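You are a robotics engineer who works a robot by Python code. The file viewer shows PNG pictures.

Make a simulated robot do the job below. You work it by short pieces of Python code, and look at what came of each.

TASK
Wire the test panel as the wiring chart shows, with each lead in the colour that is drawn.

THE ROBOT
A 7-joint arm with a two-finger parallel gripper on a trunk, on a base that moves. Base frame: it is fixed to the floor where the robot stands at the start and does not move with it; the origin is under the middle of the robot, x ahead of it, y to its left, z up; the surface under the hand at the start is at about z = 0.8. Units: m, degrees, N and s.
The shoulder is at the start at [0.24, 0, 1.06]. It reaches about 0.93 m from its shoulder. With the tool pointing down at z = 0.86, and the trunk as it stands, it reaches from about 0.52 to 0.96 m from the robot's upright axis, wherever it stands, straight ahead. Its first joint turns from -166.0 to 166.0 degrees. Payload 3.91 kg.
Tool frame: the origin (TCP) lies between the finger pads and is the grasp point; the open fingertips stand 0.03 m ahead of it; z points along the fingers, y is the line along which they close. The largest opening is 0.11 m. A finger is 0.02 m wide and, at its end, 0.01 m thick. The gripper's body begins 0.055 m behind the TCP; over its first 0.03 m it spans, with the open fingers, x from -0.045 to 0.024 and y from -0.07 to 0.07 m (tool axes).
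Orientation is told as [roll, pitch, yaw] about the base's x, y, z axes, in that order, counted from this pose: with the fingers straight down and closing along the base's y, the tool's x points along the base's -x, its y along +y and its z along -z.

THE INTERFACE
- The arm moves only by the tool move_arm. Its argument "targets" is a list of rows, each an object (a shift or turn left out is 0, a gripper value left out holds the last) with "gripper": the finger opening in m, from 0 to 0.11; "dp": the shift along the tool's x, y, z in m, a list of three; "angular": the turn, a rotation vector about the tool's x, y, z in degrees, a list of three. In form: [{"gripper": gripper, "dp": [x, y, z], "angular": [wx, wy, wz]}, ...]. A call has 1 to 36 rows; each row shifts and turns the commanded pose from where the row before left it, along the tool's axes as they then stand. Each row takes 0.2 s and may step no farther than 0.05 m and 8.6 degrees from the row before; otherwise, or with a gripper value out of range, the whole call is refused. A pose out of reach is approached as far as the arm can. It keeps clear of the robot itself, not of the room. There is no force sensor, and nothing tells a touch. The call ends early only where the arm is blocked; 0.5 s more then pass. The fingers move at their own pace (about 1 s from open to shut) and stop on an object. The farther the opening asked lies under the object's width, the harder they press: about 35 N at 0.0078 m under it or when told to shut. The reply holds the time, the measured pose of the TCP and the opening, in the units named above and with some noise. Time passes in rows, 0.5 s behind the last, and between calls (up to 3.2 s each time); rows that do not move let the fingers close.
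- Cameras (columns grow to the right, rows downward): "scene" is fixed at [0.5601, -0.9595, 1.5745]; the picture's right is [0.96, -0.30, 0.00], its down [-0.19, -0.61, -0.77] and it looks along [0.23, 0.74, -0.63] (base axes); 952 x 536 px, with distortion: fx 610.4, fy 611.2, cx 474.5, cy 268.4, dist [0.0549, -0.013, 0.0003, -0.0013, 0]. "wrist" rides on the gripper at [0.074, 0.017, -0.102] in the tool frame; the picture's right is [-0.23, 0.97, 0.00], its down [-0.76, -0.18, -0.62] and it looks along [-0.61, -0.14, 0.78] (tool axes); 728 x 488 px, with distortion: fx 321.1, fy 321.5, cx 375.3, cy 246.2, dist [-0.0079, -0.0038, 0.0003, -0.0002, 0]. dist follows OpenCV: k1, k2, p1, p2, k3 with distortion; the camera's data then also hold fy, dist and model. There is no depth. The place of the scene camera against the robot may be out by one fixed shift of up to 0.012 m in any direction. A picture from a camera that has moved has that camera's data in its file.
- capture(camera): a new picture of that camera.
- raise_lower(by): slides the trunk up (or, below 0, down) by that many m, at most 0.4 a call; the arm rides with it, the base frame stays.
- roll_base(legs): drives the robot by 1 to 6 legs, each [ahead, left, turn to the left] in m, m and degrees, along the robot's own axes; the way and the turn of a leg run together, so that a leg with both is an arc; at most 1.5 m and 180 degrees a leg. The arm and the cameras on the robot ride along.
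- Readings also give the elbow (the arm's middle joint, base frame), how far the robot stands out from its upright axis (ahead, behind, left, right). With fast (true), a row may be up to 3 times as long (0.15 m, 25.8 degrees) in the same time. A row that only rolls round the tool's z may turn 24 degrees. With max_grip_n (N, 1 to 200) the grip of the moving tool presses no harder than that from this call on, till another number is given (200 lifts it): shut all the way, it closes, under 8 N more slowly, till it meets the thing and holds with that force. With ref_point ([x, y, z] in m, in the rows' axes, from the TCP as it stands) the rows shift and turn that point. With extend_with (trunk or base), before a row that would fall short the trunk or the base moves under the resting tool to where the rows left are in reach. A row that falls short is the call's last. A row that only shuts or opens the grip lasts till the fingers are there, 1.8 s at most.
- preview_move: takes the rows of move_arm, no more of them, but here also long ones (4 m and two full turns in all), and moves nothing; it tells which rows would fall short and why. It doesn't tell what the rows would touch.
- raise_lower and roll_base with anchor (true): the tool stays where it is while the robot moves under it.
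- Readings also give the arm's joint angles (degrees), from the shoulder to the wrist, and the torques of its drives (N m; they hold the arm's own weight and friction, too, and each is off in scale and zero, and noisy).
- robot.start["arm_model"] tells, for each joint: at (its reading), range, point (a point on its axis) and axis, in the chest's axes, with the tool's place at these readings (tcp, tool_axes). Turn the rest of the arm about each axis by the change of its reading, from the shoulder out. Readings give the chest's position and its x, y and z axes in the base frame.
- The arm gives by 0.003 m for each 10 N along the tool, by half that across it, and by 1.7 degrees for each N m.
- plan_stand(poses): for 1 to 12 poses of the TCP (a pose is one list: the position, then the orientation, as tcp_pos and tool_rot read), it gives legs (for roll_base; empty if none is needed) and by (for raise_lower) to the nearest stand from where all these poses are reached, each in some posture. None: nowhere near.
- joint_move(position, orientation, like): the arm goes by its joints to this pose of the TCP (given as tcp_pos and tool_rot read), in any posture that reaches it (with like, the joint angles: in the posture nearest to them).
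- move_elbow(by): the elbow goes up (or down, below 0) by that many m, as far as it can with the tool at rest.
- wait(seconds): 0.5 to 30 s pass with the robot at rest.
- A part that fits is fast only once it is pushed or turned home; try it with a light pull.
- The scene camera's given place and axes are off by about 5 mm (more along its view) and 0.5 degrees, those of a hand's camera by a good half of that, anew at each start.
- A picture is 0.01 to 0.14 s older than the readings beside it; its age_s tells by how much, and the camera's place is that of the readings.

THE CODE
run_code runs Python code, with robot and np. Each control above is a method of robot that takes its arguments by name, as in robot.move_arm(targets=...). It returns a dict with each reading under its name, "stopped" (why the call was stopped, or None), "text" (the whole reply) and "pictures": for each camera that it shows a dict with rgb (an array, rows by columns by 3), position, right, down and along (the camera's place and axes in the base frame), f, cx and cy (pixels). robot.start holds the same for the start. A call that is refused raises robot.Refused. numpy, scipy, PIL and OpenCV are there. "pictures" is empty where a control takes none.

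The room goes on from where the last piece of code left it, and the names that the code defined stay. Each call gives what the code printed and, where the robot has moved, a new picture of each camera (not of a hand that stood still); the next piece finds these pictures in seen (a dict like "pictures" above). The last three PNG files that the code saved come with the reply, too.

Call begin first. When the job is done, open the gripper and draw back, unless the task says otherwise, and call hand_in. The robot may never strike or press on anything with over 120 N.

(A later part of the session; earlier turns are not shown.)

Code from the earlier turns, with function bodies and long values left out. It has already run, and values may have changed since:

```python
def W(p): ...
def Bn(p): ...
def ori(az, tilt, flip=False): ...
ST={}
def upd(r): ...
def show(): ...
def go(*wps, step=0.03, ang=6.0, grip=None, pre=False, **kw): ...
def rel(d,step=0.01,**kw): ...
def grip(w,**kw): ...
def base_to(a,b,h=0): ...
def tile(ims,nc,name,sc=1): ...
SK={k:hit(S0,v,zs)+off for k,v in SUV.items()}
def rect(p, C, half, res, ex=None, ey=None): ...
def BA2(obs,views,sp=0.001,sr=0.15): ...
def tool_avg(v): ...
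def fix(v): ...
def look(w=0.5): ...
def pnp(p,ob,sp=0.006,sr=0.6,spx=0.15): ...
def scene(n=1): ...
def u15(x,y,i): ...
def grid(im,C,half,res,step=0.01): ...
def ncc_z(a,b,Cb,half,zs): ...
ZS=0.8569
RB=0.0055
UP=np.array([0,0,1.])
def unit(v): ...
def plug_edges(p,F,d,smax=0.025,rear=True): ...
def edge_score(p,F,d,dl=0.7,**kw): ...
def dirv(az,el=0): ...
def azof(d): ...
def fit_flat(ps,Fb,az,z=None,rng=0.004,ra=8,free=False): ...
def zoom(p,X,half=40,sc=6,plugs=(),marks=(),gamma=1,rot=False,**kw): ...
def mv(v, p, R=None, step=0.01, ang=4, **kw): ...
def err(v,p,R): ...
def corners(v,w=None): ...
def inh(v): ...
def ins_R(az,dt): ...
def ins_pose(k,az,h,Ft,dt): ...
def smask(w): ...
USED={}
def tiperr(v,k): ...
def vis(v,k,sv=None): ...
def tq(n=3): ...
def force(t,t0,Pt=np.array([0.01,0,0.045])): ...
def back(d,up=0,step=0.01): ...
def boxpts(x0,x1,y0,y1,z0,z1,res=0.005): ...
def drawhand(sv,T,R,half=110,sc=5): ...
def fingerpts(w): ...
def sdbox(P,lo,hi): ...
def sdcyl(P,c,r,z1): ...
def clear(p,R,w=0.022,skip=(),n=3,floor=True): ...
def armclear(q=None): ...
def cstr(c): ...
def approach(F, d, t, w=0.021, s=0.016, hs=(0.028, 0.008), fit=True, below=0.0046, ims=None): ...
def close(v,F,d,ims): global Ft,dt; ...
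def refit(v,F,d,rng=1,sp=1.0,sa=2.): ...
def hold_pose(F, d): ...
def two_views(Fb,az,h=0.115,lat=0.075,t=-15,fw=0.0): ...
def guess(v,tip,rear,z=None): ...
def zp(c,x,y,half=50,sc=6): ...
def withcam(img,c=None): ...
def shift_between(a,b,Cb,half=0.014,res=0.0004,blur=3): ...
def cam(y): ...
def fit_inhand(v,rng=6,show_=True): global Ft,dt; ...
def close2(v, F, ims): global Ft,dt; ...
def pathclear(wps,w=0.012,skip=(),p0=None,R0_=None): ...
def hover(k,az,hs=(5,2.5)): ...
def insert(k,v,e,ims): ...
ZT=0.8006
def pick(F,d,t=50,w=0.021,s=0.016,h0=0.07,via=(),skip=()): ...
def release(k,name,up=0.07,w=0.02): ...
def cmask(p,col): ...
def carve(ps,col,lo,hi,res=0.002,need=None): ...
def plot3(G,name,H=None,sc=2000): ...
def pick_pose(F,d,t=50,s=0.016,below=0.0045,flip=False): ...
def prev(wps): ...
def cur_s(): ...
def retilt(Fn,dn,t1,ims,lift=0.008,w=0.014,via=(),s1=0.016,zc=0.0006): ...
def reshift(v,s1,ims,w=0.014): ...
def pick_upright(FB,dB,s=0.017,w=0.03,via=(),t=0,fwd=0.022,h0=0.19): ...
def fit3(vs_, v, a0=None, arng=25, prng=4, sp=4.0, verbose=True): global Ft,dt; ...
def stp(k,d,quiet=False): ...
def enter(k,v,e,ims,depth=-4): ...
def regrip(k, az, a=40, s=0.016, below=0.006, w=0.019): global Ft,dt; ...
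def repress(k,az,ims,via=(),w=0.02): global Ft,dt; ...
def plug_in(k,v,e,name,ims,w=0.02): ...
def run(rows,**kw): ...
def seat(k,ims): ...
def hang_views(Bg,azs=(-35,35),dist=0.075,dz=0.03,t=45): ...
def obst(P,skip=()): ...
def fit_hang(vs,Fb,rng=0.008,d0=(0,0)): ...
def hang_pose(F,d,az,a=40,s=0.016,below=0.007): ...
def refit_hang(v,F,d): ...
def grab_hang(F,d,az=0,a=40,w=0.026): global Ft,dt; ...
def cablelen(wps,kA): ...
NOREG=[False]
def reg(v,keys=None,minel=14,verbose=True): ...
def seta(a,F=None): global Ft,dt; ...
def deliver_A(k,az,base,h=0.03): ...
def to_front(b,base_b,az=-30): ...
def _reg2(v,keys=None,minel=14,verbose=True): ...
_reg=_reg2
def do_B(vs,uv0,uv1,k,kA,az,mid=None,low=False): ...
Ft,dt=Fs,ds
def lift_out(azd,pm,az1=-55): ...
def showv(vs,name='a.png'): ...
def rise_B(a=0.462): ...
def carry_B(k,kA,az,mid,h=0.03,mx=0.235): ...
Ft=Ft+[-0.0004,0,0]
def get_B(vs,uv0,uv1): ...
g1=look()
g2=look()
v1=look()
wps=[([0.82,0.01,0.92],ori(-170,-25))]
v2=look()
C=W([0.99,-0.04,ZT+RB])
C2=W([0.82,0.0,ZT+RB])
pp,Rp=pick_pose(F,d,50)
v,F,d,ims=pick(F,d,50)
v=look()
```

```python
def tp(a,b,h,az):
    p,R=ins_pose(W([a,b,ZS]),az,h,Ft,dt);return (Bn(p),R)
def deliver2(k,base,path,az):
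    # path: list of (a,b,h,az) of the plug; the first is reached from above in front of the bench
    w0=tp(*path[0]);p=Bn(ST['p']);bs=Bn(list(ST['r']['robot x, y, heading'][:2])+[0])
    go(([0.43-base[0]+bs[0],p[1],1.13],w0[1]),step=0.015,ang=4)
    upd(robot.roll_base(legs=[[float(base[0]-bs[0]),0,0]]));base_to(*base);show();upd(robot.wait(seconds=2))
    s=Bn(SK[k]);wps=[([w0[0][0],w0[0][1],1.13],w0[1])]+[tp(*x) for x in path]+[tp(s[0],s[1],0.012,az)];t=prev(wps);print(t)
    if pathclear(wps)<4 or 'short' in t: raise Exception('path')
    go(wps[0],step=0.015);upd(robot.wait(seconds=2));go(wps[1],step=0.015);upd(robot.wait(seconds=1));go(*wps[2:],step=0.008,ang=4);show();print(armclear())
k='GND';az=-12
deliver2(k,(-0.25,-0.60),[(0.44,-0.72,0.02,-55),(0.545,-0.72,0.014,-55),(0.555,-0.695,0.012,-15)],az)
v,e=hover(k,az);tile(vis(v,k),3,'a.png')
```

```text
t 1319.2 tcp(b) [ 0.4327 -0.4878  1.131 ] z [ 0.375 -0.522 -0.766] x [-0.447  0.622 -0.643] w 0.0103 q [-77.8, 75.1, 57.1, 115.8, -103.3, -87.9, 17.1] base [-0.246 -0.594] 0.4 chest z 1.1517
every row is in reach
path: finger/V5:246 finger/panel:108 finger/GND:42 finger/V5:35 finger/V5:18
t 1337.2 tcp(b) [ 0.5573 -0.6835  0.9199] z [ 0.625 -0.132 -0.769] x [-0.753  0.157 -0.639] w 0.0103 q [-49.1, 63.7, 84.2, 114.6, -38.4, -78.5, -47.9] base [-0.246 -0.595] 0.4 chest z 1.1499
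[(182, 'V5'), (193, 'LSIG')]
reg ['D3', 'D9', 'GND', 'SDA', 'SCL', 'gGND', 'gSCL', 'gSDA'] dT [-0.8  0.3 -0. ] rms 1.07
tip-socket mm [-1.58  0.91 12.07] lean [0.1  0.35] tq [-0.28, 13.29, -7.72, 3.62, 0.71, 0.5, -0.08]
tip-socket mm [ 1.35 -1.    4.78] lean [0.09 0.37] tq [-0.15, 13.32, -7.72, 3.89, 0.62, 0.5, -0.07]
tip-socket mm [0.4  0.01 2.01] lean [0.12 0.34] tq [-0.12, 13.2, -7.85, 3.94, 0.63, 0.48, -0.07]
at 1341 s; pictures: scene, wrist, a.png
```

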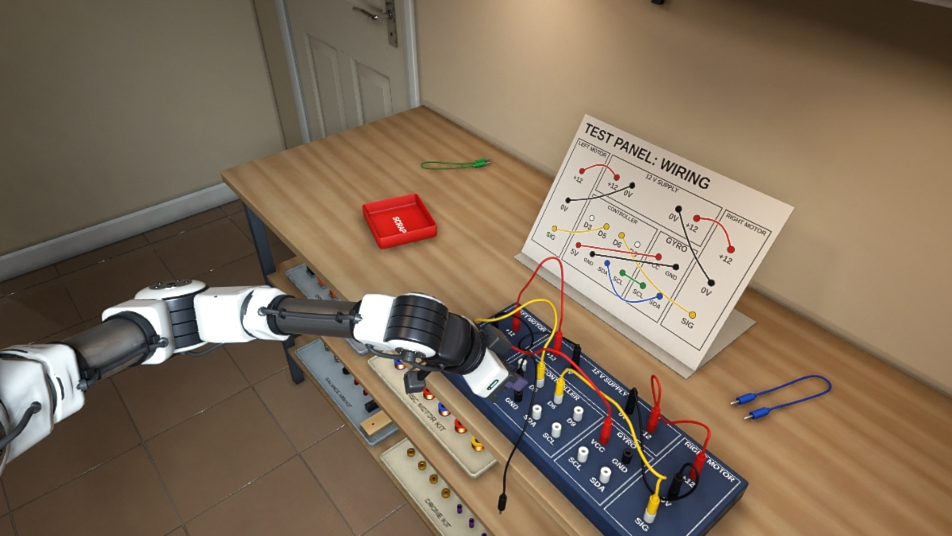

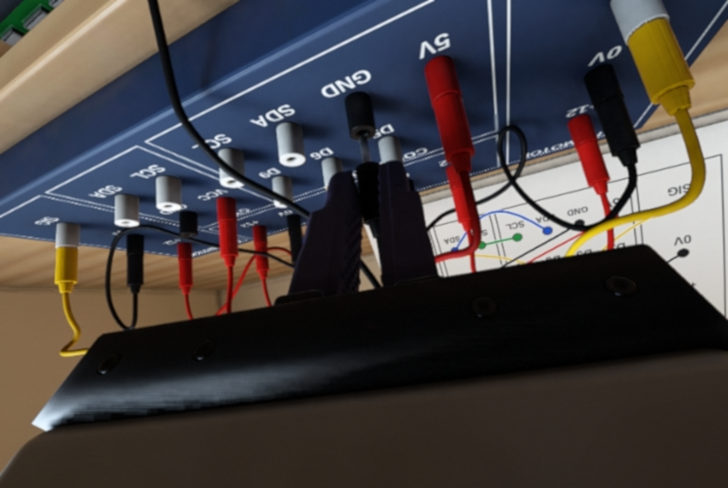

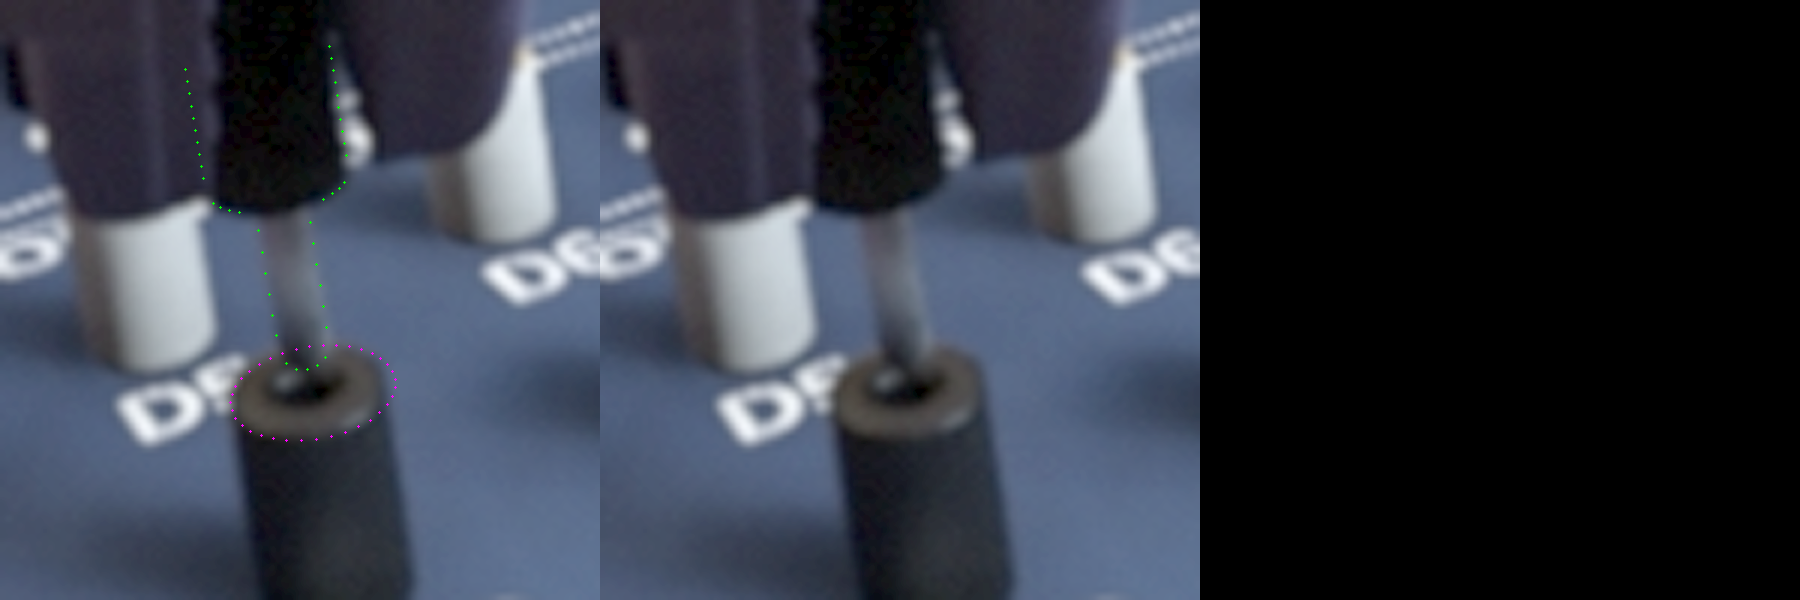

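```python
REGK=[None]
def reg(v,keys=None,minel=14,verbose=True):
    if NOREG[0]: return v
    return _reg(v,keys or REGK[0],minel,verbose)
REGK[0]=['GND','SDA','gSCL']
v=reg(look());e=tiperr(v,k)
ims=[];ok=plug_in(k,v,e,'black1',ims,w=0.019)
tile(ims,3,'b.png');show();REGK[0]=None
if ok:
    to_front(-0.73,-0.66)
    vs=hang_views([0.505,-0.73,0.68],dist=0.10);showv(vs)
```

```text
reg ['GND', 'SDA', 'gSCL'] dT [ 0.2 -0.2 -0.4] rms 0.22
tip-socket mm [ 0.44 -0.13  2.04] lean [0.11 0.34] tq [-0.27, 13.07, -7.8, 3.94, 0.62, 0.52, -0.1]
  e [-0.2  0.3  0.4] F [ 0.2 -0.1 -0.4]
  e [ 0.4  0.2 -3.8] F [0.9 0.3 2.1]
  pushed: e [  0.3   0.4 -15.5] F [ 2.2 -0.6 16.4]
  pull test: moved -0.1 mm at -2.8 N
  pressed: e [  0.2   0.6 -15.4] F [-2.  -0.1 15. ]
seated True
t 1369.0 tcp(b) [ 0.5369 -0.677   0.986 ] z [ 0.628 -0.135 -0.766] x [-0.748  0.163 -0.643] w 0.0198 q [-49.4, 68.3, 77.9, 120.0, -45.1, -84.9, -48.6] base [-0.246 -0.595] 0.4 chest z 1.1506
path: finger/panel:119 finger/table:64
path: finger/table:53
path: finger/table:61
t 1382.4 tcp(b) [ 0.422  -0.7883  0.7092] z [ 0.581  0.403 -0.707] x [-0.583 -0.401 -0.707] w 0.1095 q [-26.7, 20.6, 70.3, 94.7, 24.6, -91.5, -75.4] base [-0.332 -0.653] 0.3 chest z 1.1505
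at 1382 s; pictures: scene, wrist, b.png, a.png
```

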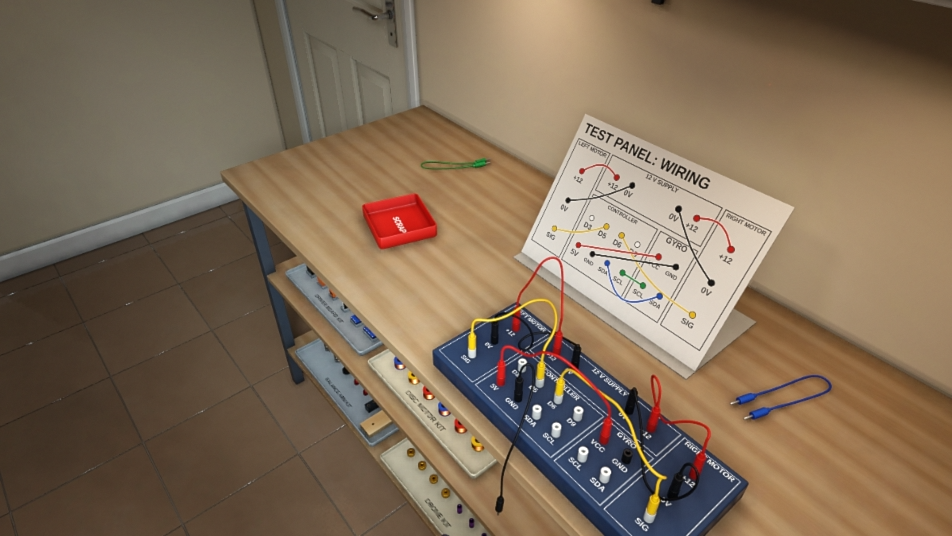

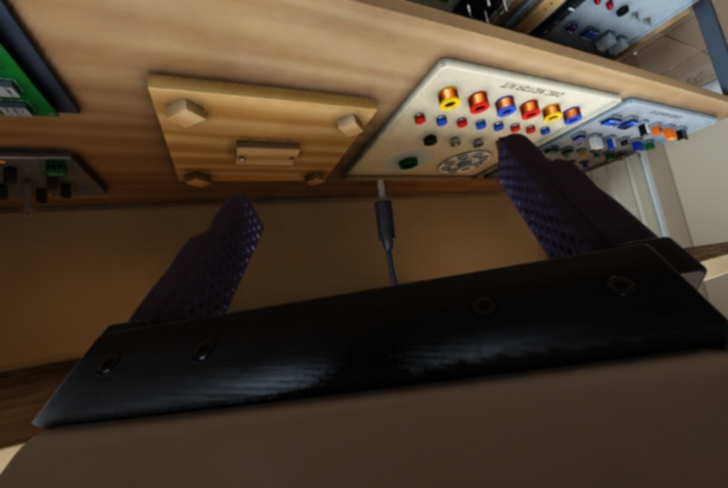

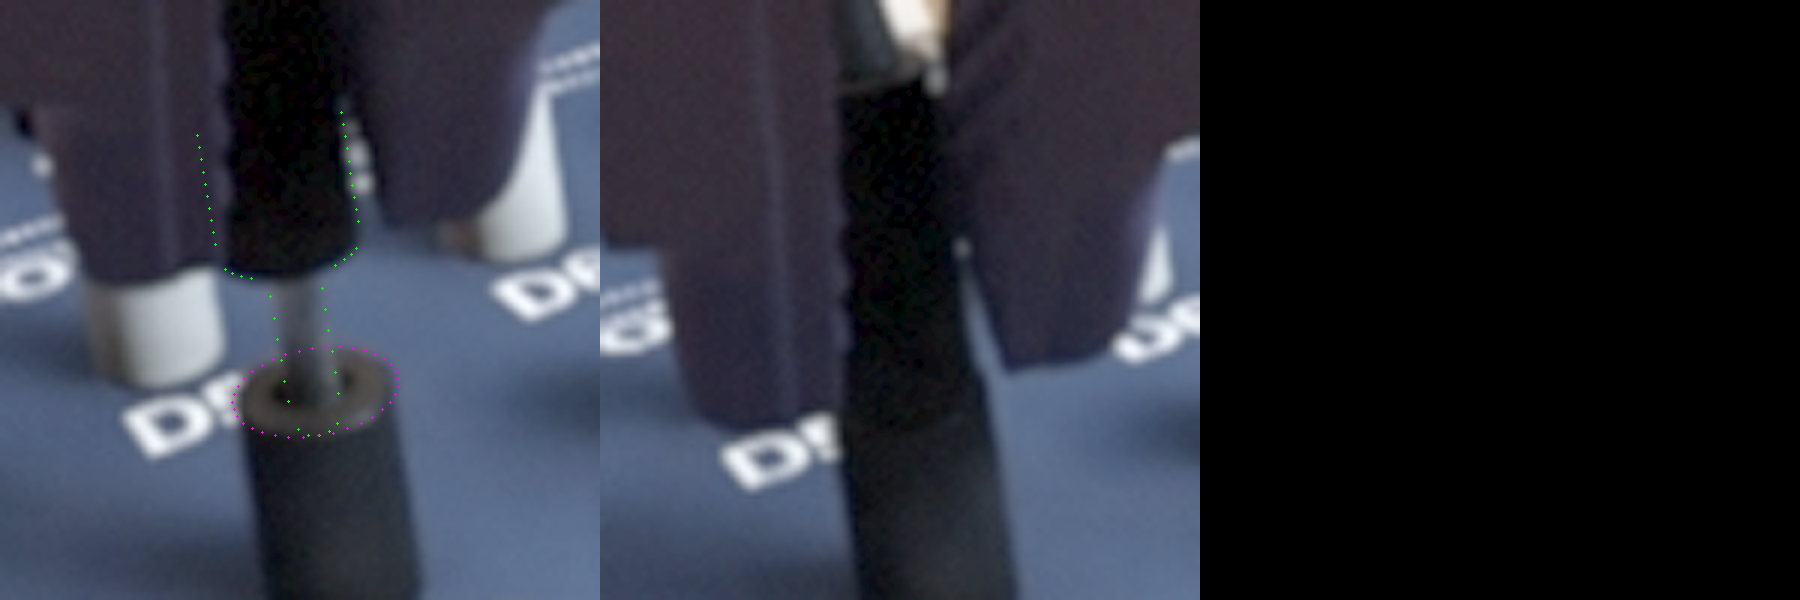

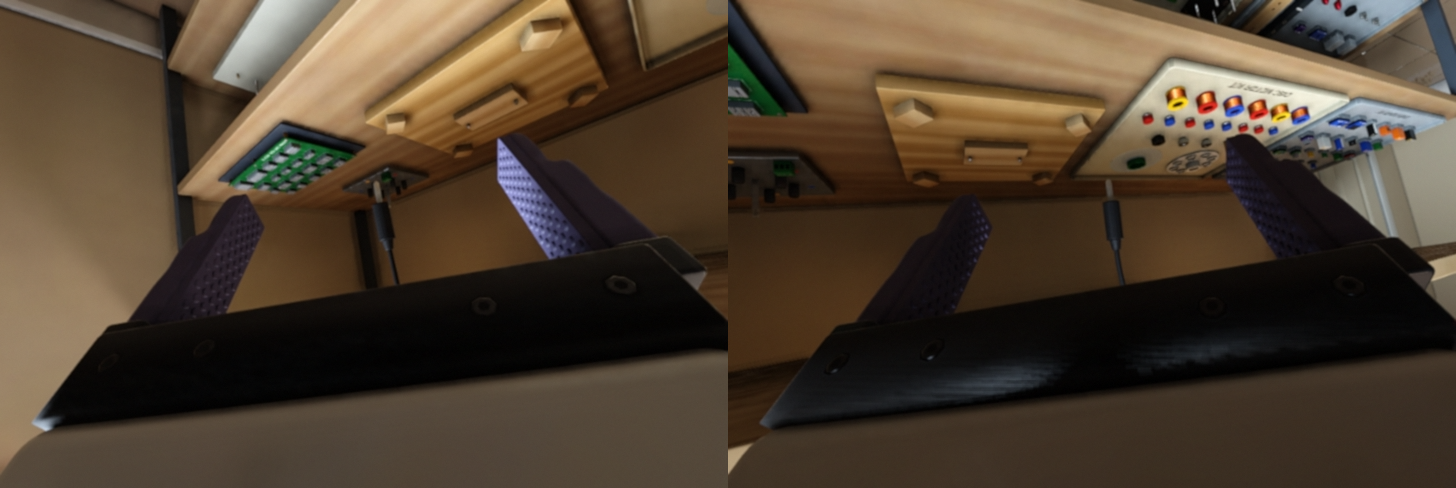

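```python
v,ims=get_B(vs,(380,203),(383,201))
ims.append(fit_inhand(v,3))
tile(ims,2,'b.png')
```

```text
[ 0.5053 -0.7338  0.6761] [array([-0.3, -0.7]), array([0. , 0.8])]
hanging [ 0.5053 -0.7343  0.6764] lean [-4.1  1.7] score 8.3
grasp box/table:23 rail/table:36 finger/table:38
path: box/table:68
  refit [0.1 0.1] score 8.3
err mm [ 1.3  0.9 -0.2] deg [-0.02  0.15 -0.1 ] w 0.0264 tq [0.05, 10.06, -3.57, 7.78, 0.45, 0.56, -0.09]
err mm [ 0.4 -0.6 -0.1] deg [-0.01  0.13 -0.13] w 0.0264 tq [-0.16, 10.37, -3.36, 7.84, 0.43, 0.54, -0.06]
  refit [0.1 0.2] score 9.7
width 0.0106
  inhand fit [ 0.25 -0.04  0.42] score 9.0 Ft [0.0061 0.0001 0.0378] a 39.9 s 16.3 below 7.4
t 1392.2 tcp(b) [ 0.4888 -0.7363  0.7096] z [ 0.582  0.024 -0.813] x [-0.813  0.016 -0.582] w 0.0106 q [-42.2, 27.2, 71.6, 93.8, -5.6, -72.3, -33.3] base [-0.332 -0.653] 0.3 chest z 1.1505
  inhand fit [-0.   -0.04  0.42] score 9.0 Ft [0.0061 0.0001 0.0378] a 39.9 s 16.3 below 7.4
at 1392 s; pictures: scene, wrist, b.png
```

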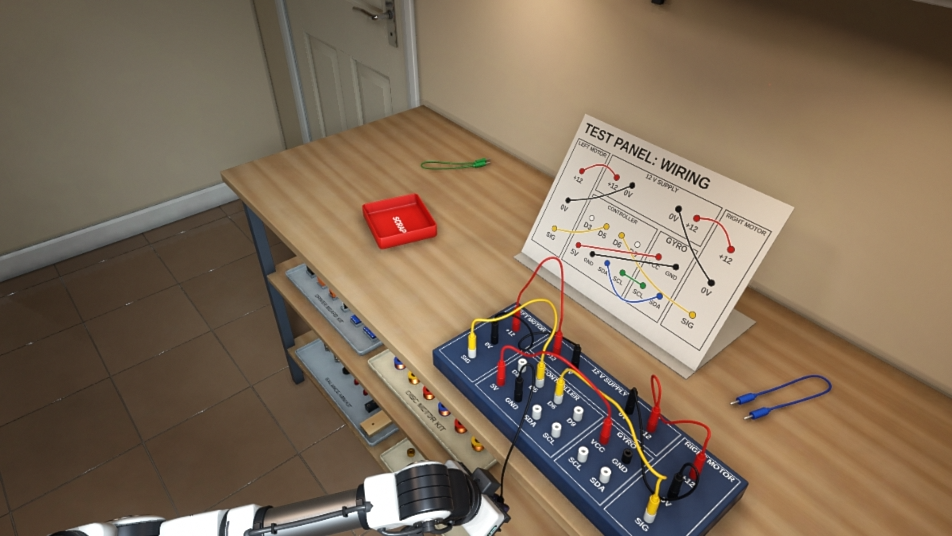

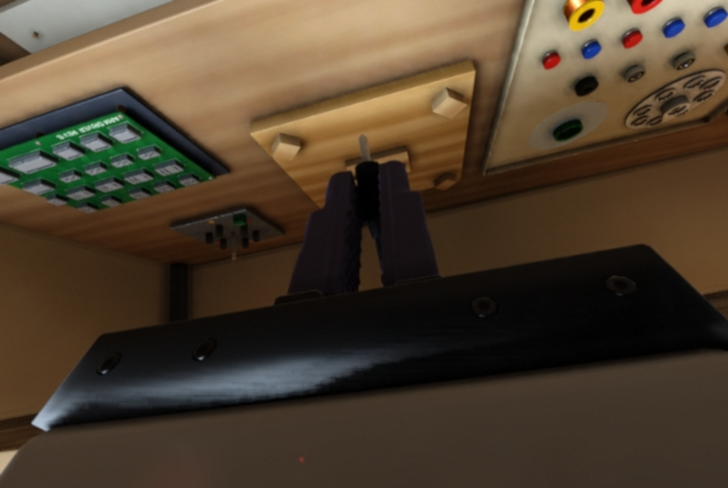

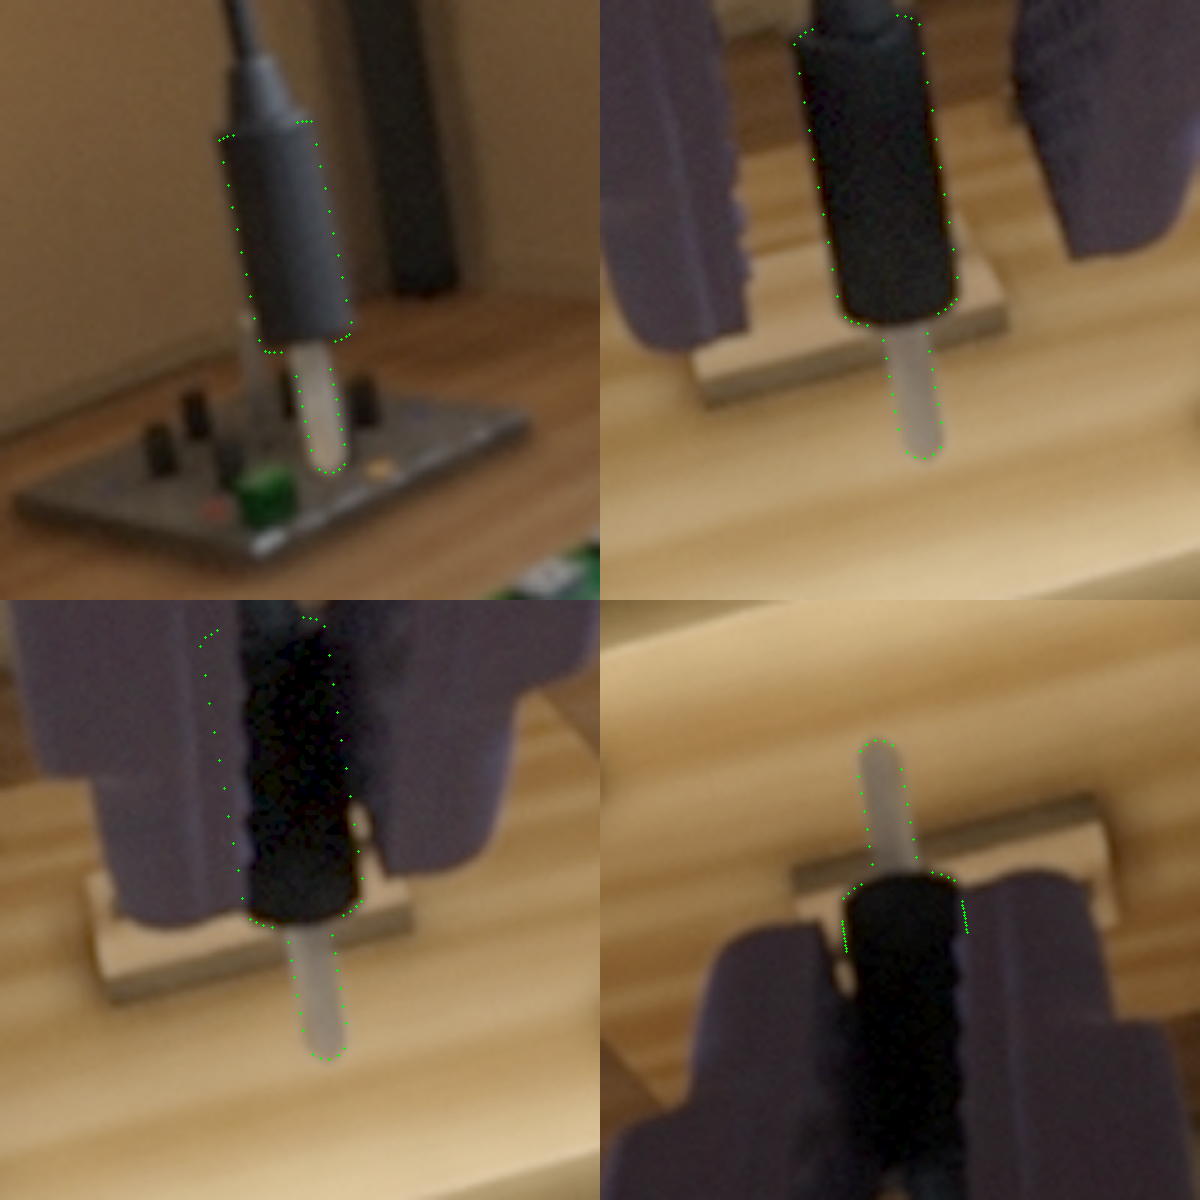

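```python
rise_B()
k='gGND';az=-6
pb=Bn(ins_pose(k,az,0.012,Ft,dt)[0])
carry_B(k,'GND',az,[[0.48,-0.81,0.94],[0.52,pb[1]+0.003,pb[2]]],h=0.012)
REGK[0]=['gGND','gSCL','gSDA','D9']
v,e=hover(k,az);tile(vis(v,k),3,'a.png')
```

```text
path: box/table:31 finger/table:34 finger/table:23
t 1398.5 tcp(b) [ 0.4596 -0.7371  0.9419] z [ 0.584  0.027 -0.811] x [-0.812  0.016 -0.584] w 0.0106 q [-46.3, 81.5, 91.1, 115.4, -47.9, -81.2, -70.0] base [-0.332 -0.653] 0.3 chest z 1.1497
[ 0.1771 -0.4209  1.098 ]
finger/VCC:10 finger/panel:21 finger/gSDA:24
cable 0.17905123782634716 every row is in reach
path: finger/panel:85 finger/panel:50 finger/VCC:19
t 1403.2 tcp(b) [ 0.6052 -0.8553  0.9172] z [ 0.637 -0.072 -0.767] x [-0.763  0.08  -0.641] w 0.0106 q [-21.1, 80.3, 89.3, 78.7, -47.1, -65.0, -59.0] base [-0.332 -0.653] 0.3 chest z 1.1492
[(174, 'RSIG'), (181, 'VCC')]
reg ['gGND', 'gSDA', 'D9'] dT [-0.2 -0.1  0.1] rms 0.23
tip-socket mm [-0.17 -0.82 12.47] lean [ 0.  -0.3] tq [-0.11, 18.85, -8.38, 1.75, 0.64, 0.42, -0.07]
tip-socket mm [0.52 0.01 4.19] lean [ 0.02 -0.3 ] tq [-0.27, 18.89, -8.31, 1.73, 0.63, 0.37, -0.06]
tip-socket mm [-0.41  0.5   2.85] lean [-0.02 -0.29] tq [-0.22, 18.6, -8.16, 1.8, 0.67, 0.36, -0.05]
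at 1407 s; pictures: scene, wrist, a.png
```

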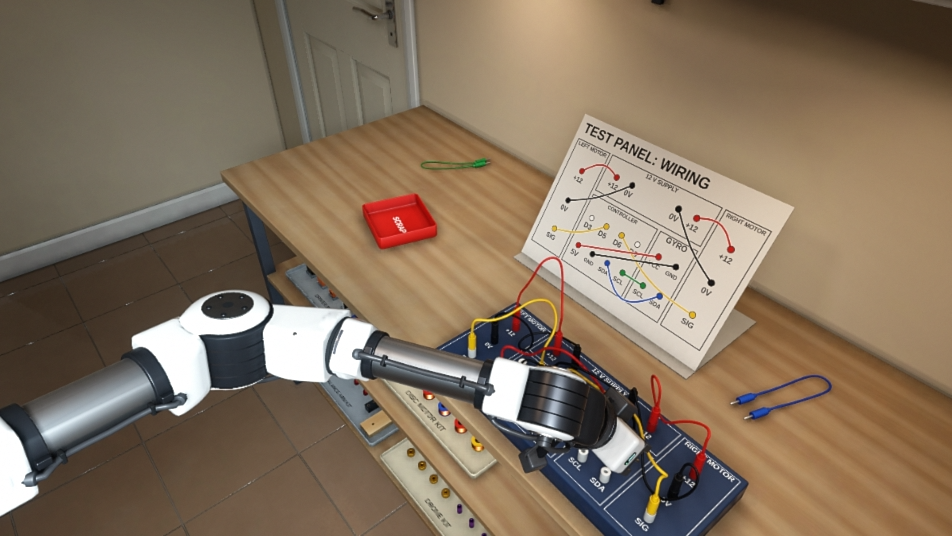

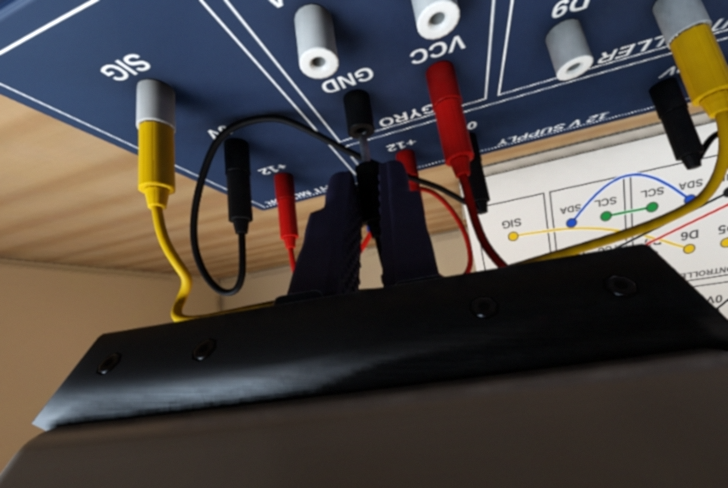

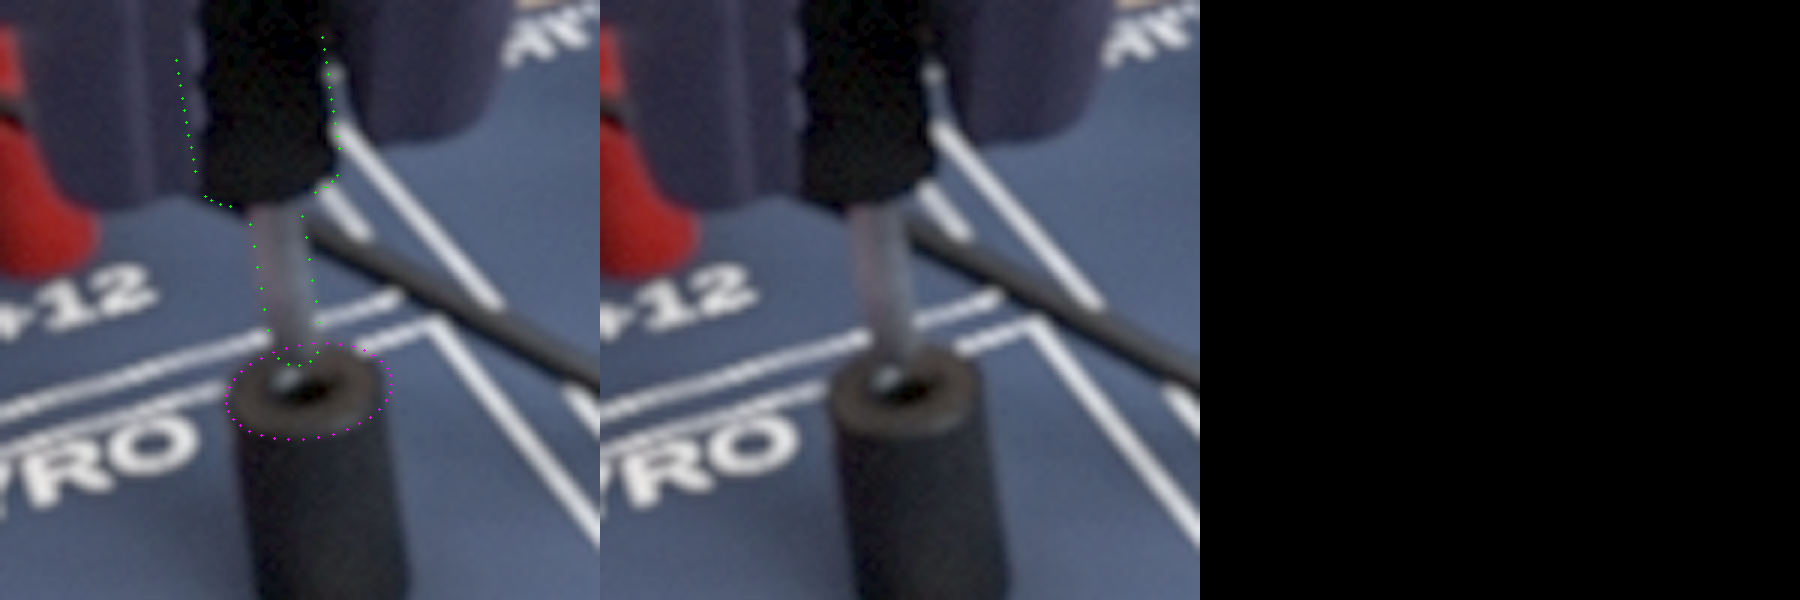

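```python
ims=[];ok=plug_in(k,v,e,'black1',ims,w=0.019)
tile(ims,3,'a.png');show();REGK[0]=None
```

```text
e [ 0.5 -0.2  0.3] F [-0.1  0.1 -0.1]
  e [ 0.4  0.2 -3.8] F [-0.4  0.5  2.2]
  pushed: e [  0.5   0.2 -15.8] F [ 0.   0.4 18.2]
  pull test: moved 0.0 mm at -2.4 N
  pressed: e [  0.5   0.2 -15.7] F [-1.2  0.5 14.5]
seated True
t 1437.9 tcp(b) [ 0.5832 -0.8518  0.9818] z [ 0.635 -0.058 -0.77 ] x [-0.766  0.081 -0.637] w 0.0185 q [-23.3, 84.7, 85.2, 85.6, -50.6, -72.9, -59.6] base [-0.332 -0.652] 0.3 chest z 1.148
at 1438 s; pictures: scene, wrist, a.png
```

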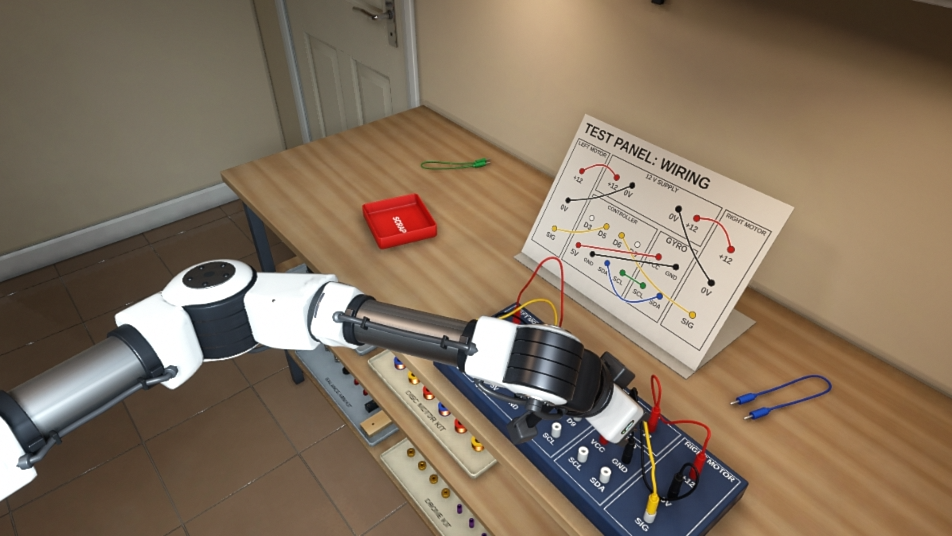

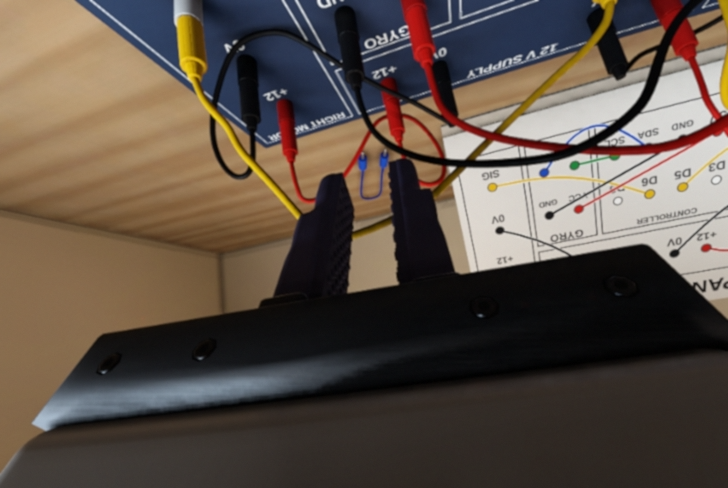

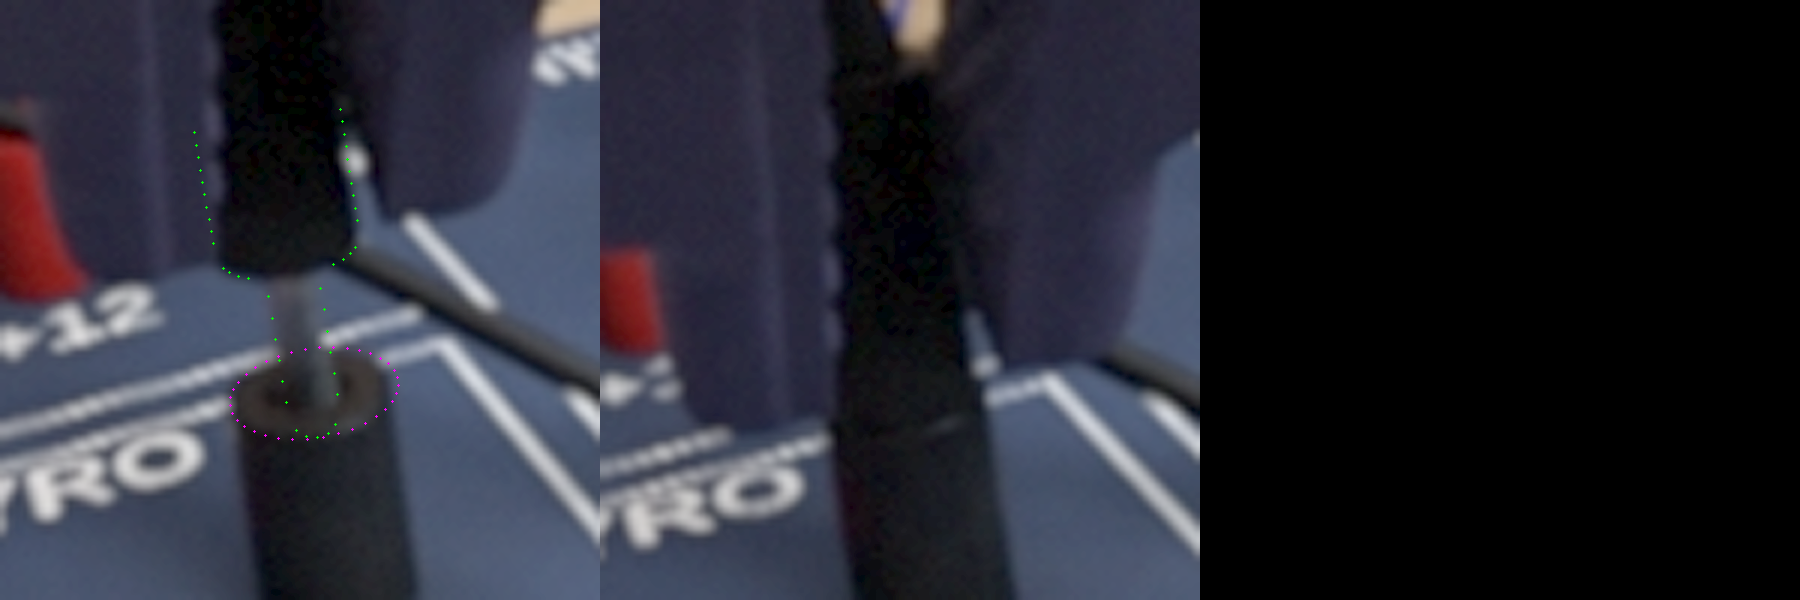

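```python
R=ST['R'];p=Bn(ST['p'])
go((p+[-0.025,0.002,-0.012],R),(p+[-0.075,0.005,-0.015],R),step=0.008);v=look();show()
def release(k,name,up=0.04,w=0.02):
    grip(w);USED[k]=name;back(0.025,0.004);z=Bn(ST['R'][:,2]);z[2]=0;z=unit(z);z=unit(z+[1,0,0])
    rel(-0.06*z+[0,0,0.005],step=0.012);rel([0,0,up],step=0.02)
go(([0.50,-0.83,0.93],ori(0,45)),grip=0.11,step=0.015);v=look()
tile([zoom(v,SK[kk]+0.005*UP,30,8,rot=True,gamma=0.6) for kk in ('D6','VCC','gGND','RSIG')],4,'a.png')
```

```text
t 1441.2 tcp(b) [ 0.5077 -0.8481  0.9712] z [ 0.64  -0.064 -0.766] x [-0.762  0.08  -0.643] w 0.0185 q [-29.9, 82.7, 87.6, 102.9, -46.4, -78.5, -68.9] base [-0.332 -0.653] 0.3 chest z 1.1512
at 1443 s; pictures: scene, wrist, a.png
```

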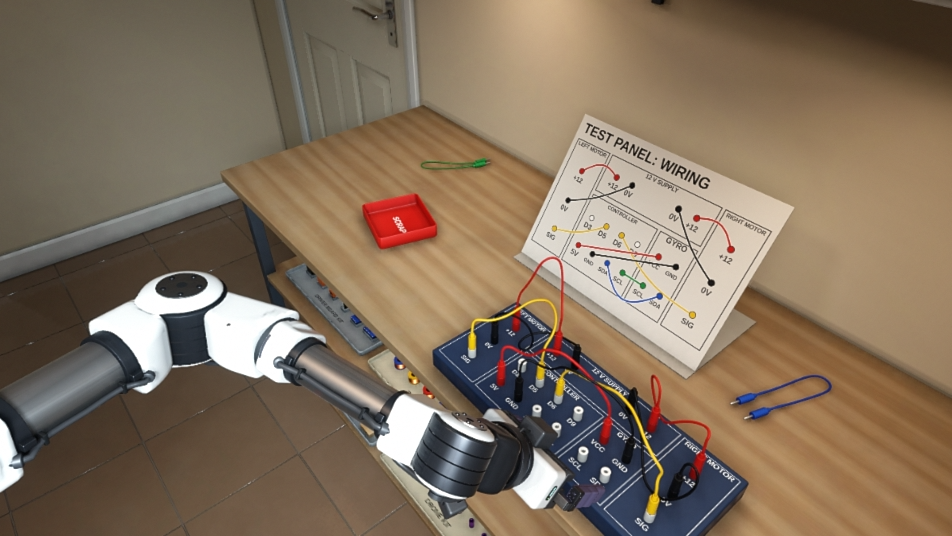

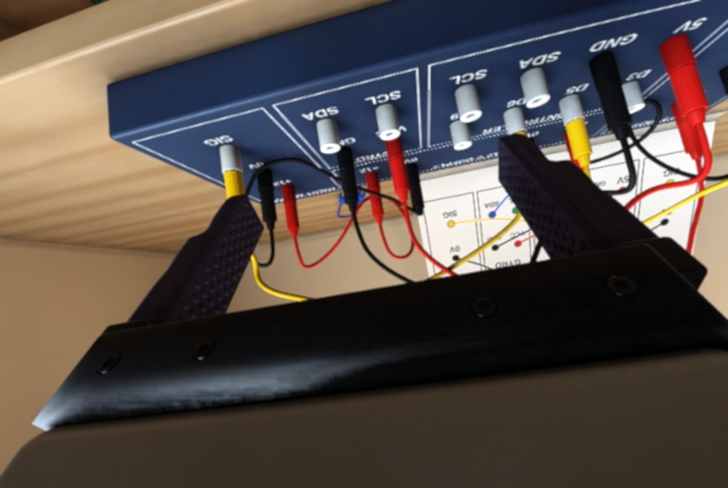

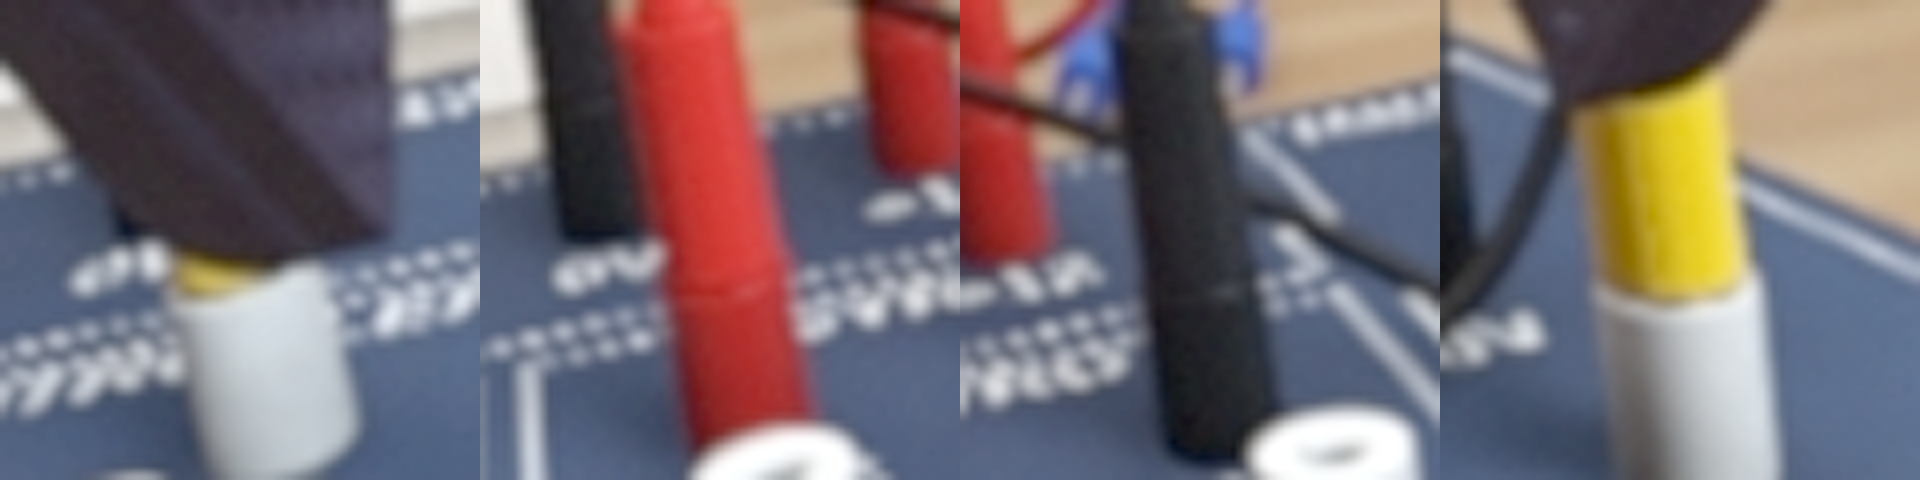

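```python
go(([0.46,-0.83,0.96],ori(0,40)),([0.45,-0.78,1.12],ori(0,15)),step=0.025)
base_to(-0.03,-0.78);show()
wps=[([0.80,-0.95,1.08],ori(-10,5)),([0.87,-0.95,0.95],ori(-15,0))]
print(prev(wps));pathclear(wps,0.11)
go(*wps,grip=0.11,step=0.025);v1=look();show();print(armclear(),Bn(ST['r']['elbow']))
wps=[([0.88,-0.96,0.92],ori(40,0))]
print(prev(wps));pathclear(wps,0.11)
go(*wps,grip=0.11,step=0.025,ang=7);v2=look();show();print(armclear())
C=W([0.90,-0.93,ZT+RB])
tile([grid(rect(u,C,0.12,0.0003),C,0.12,0.0003,0.02) for u in (v1,v2)],2,'a.png')
```

```text
t 1447.7 tcp(b) [ 0.7541 -0.9038  1.1197] z [ 0.255  0.004 -0.967] x [-0.967 -0.007 -0.255] w 0.1092 q [-32.9, 98.2, 72.2, 95.7, -86.7, -100.2, -61.9] base [-0.031 -0.784] 0.6 chest z 1.1476
every row is in reach
path: wrist/shelf:55 wrist/shelf:66
t 1451.4 tcp(b) [ 0.87   -0.9492  0.9534] z [ 0.002 -0.    -1.   ] x [-0.966  0.259 -0.002] w 0.1092 q [-9.5, 87.8, 83.1, 50.4, -83.9, -93.6, -24.7] base [-0.031 -0.784] 0.6 chest z 1.1476
[(146, 'shelf'), (173, 'D6')] [ 0.5678 -0.748   1.1386]
every row is in reach
path: finger/chart:76
t 1453.8 tcp(b) [ 0.8816 -0.9609  0.9183] z [-0.002  0.    -1.   ] x [-0.766 -0.643  0.002] w 0.1092 q [-5.0, 83.4, 80.2, 42.8, -78.4, -91.8, -76.3] base [-0.031 -0.784] 0.6 chest z 1.1542
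[(153, 'VCC'), (153, 'chart')]
at 1454 s; pictures: scene, wrist, a.png
```

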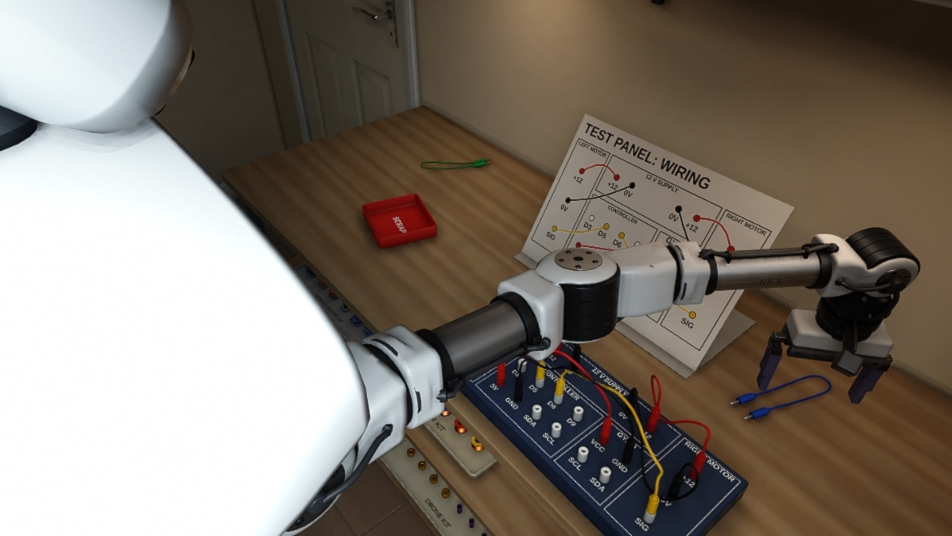

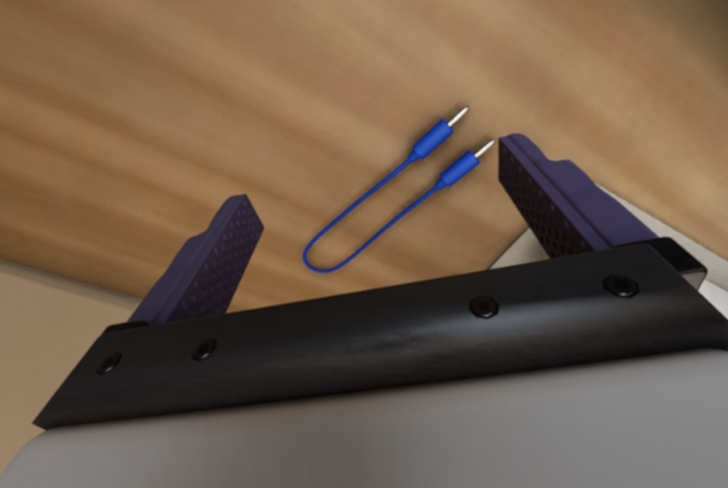

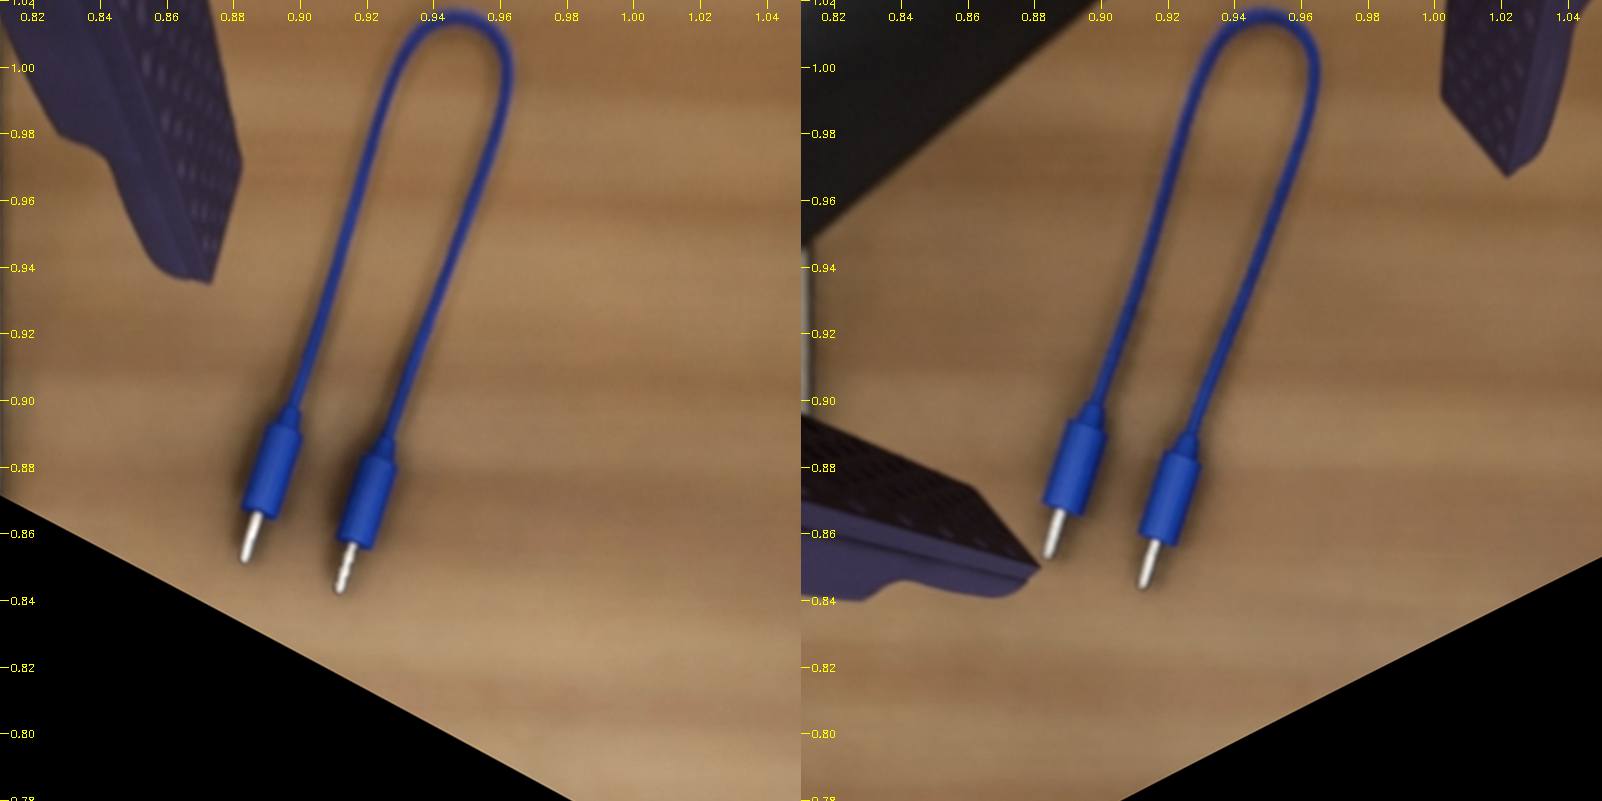

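```python
F,d=fit_flat([v1,v2],(0.857,-0.9162),164,rng=0.002)
go(([0.80,-0.96,0.95],ori(0,0)),step=0.02,ang=7)
upd(robot.roll_base(legs=[[0.05,0,0]]));show()
p0,R0p=pick_pose(F,d,0);print(cstr(clear(p0,R0p,0.021,n=4)))
for Fb,a_ in (((0.82,-1.12),250),((0.82,-1.12),262),((0.82,-1.12),275)):
    Fn=W([*Fb,ZT+RB]);pm=pick_pose(W([0.815,-1.0,ZT+RB]),dirv(220),0)
    w_=[(Bn(p0),R0p),(Bn(pm[0]),pm[1])]+[(Bn(pick_pose(Fn,dirv(a_),t)[0]),pick_pose(Fn,dirv(a_),t)[1]) for t in (0,25,50)]
    pp,Rp=pick_pose(Fn,dirv(a_),50);print(Fb,a_,cstr(clear(pp,Rp,0.021,n=4)),prev(w_)[:160])
```

```text
plug front [ 0.8583 -0.9163  0.8061] az 161.4 el 0.0 score 8.4
t 1456.5 tcp(b) [ 0.8479 -0.9582  0.9494] z [ 0.005  0.002 -1.   ] x [-1.    -0.002 -0.005] w 0.1092 q [-18.8, 82.6, 80.5, 75.0, -80.0, -97.0, -54.2] base [ 0.022 -0.783] 0.6 chest z 1.1567
finger/table:1 rail/chart:41 finger/chart:72 wrist/chart:82
(0.82, -1.12) 250 finger/table:1 box/table:34 rail/table:45 wrist/table:70 every row is in reach
(0.82, -1.12) 262 finger/table:1 box/table:34 rail/table:45 rail/panel:53 every row is in reach
(0.82, -1.12) 275 finger/table:1 box/table:34 rail/panel:43 rail/table:45 every row is in reach
at 1457 s; pictures: scene, wrist
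```

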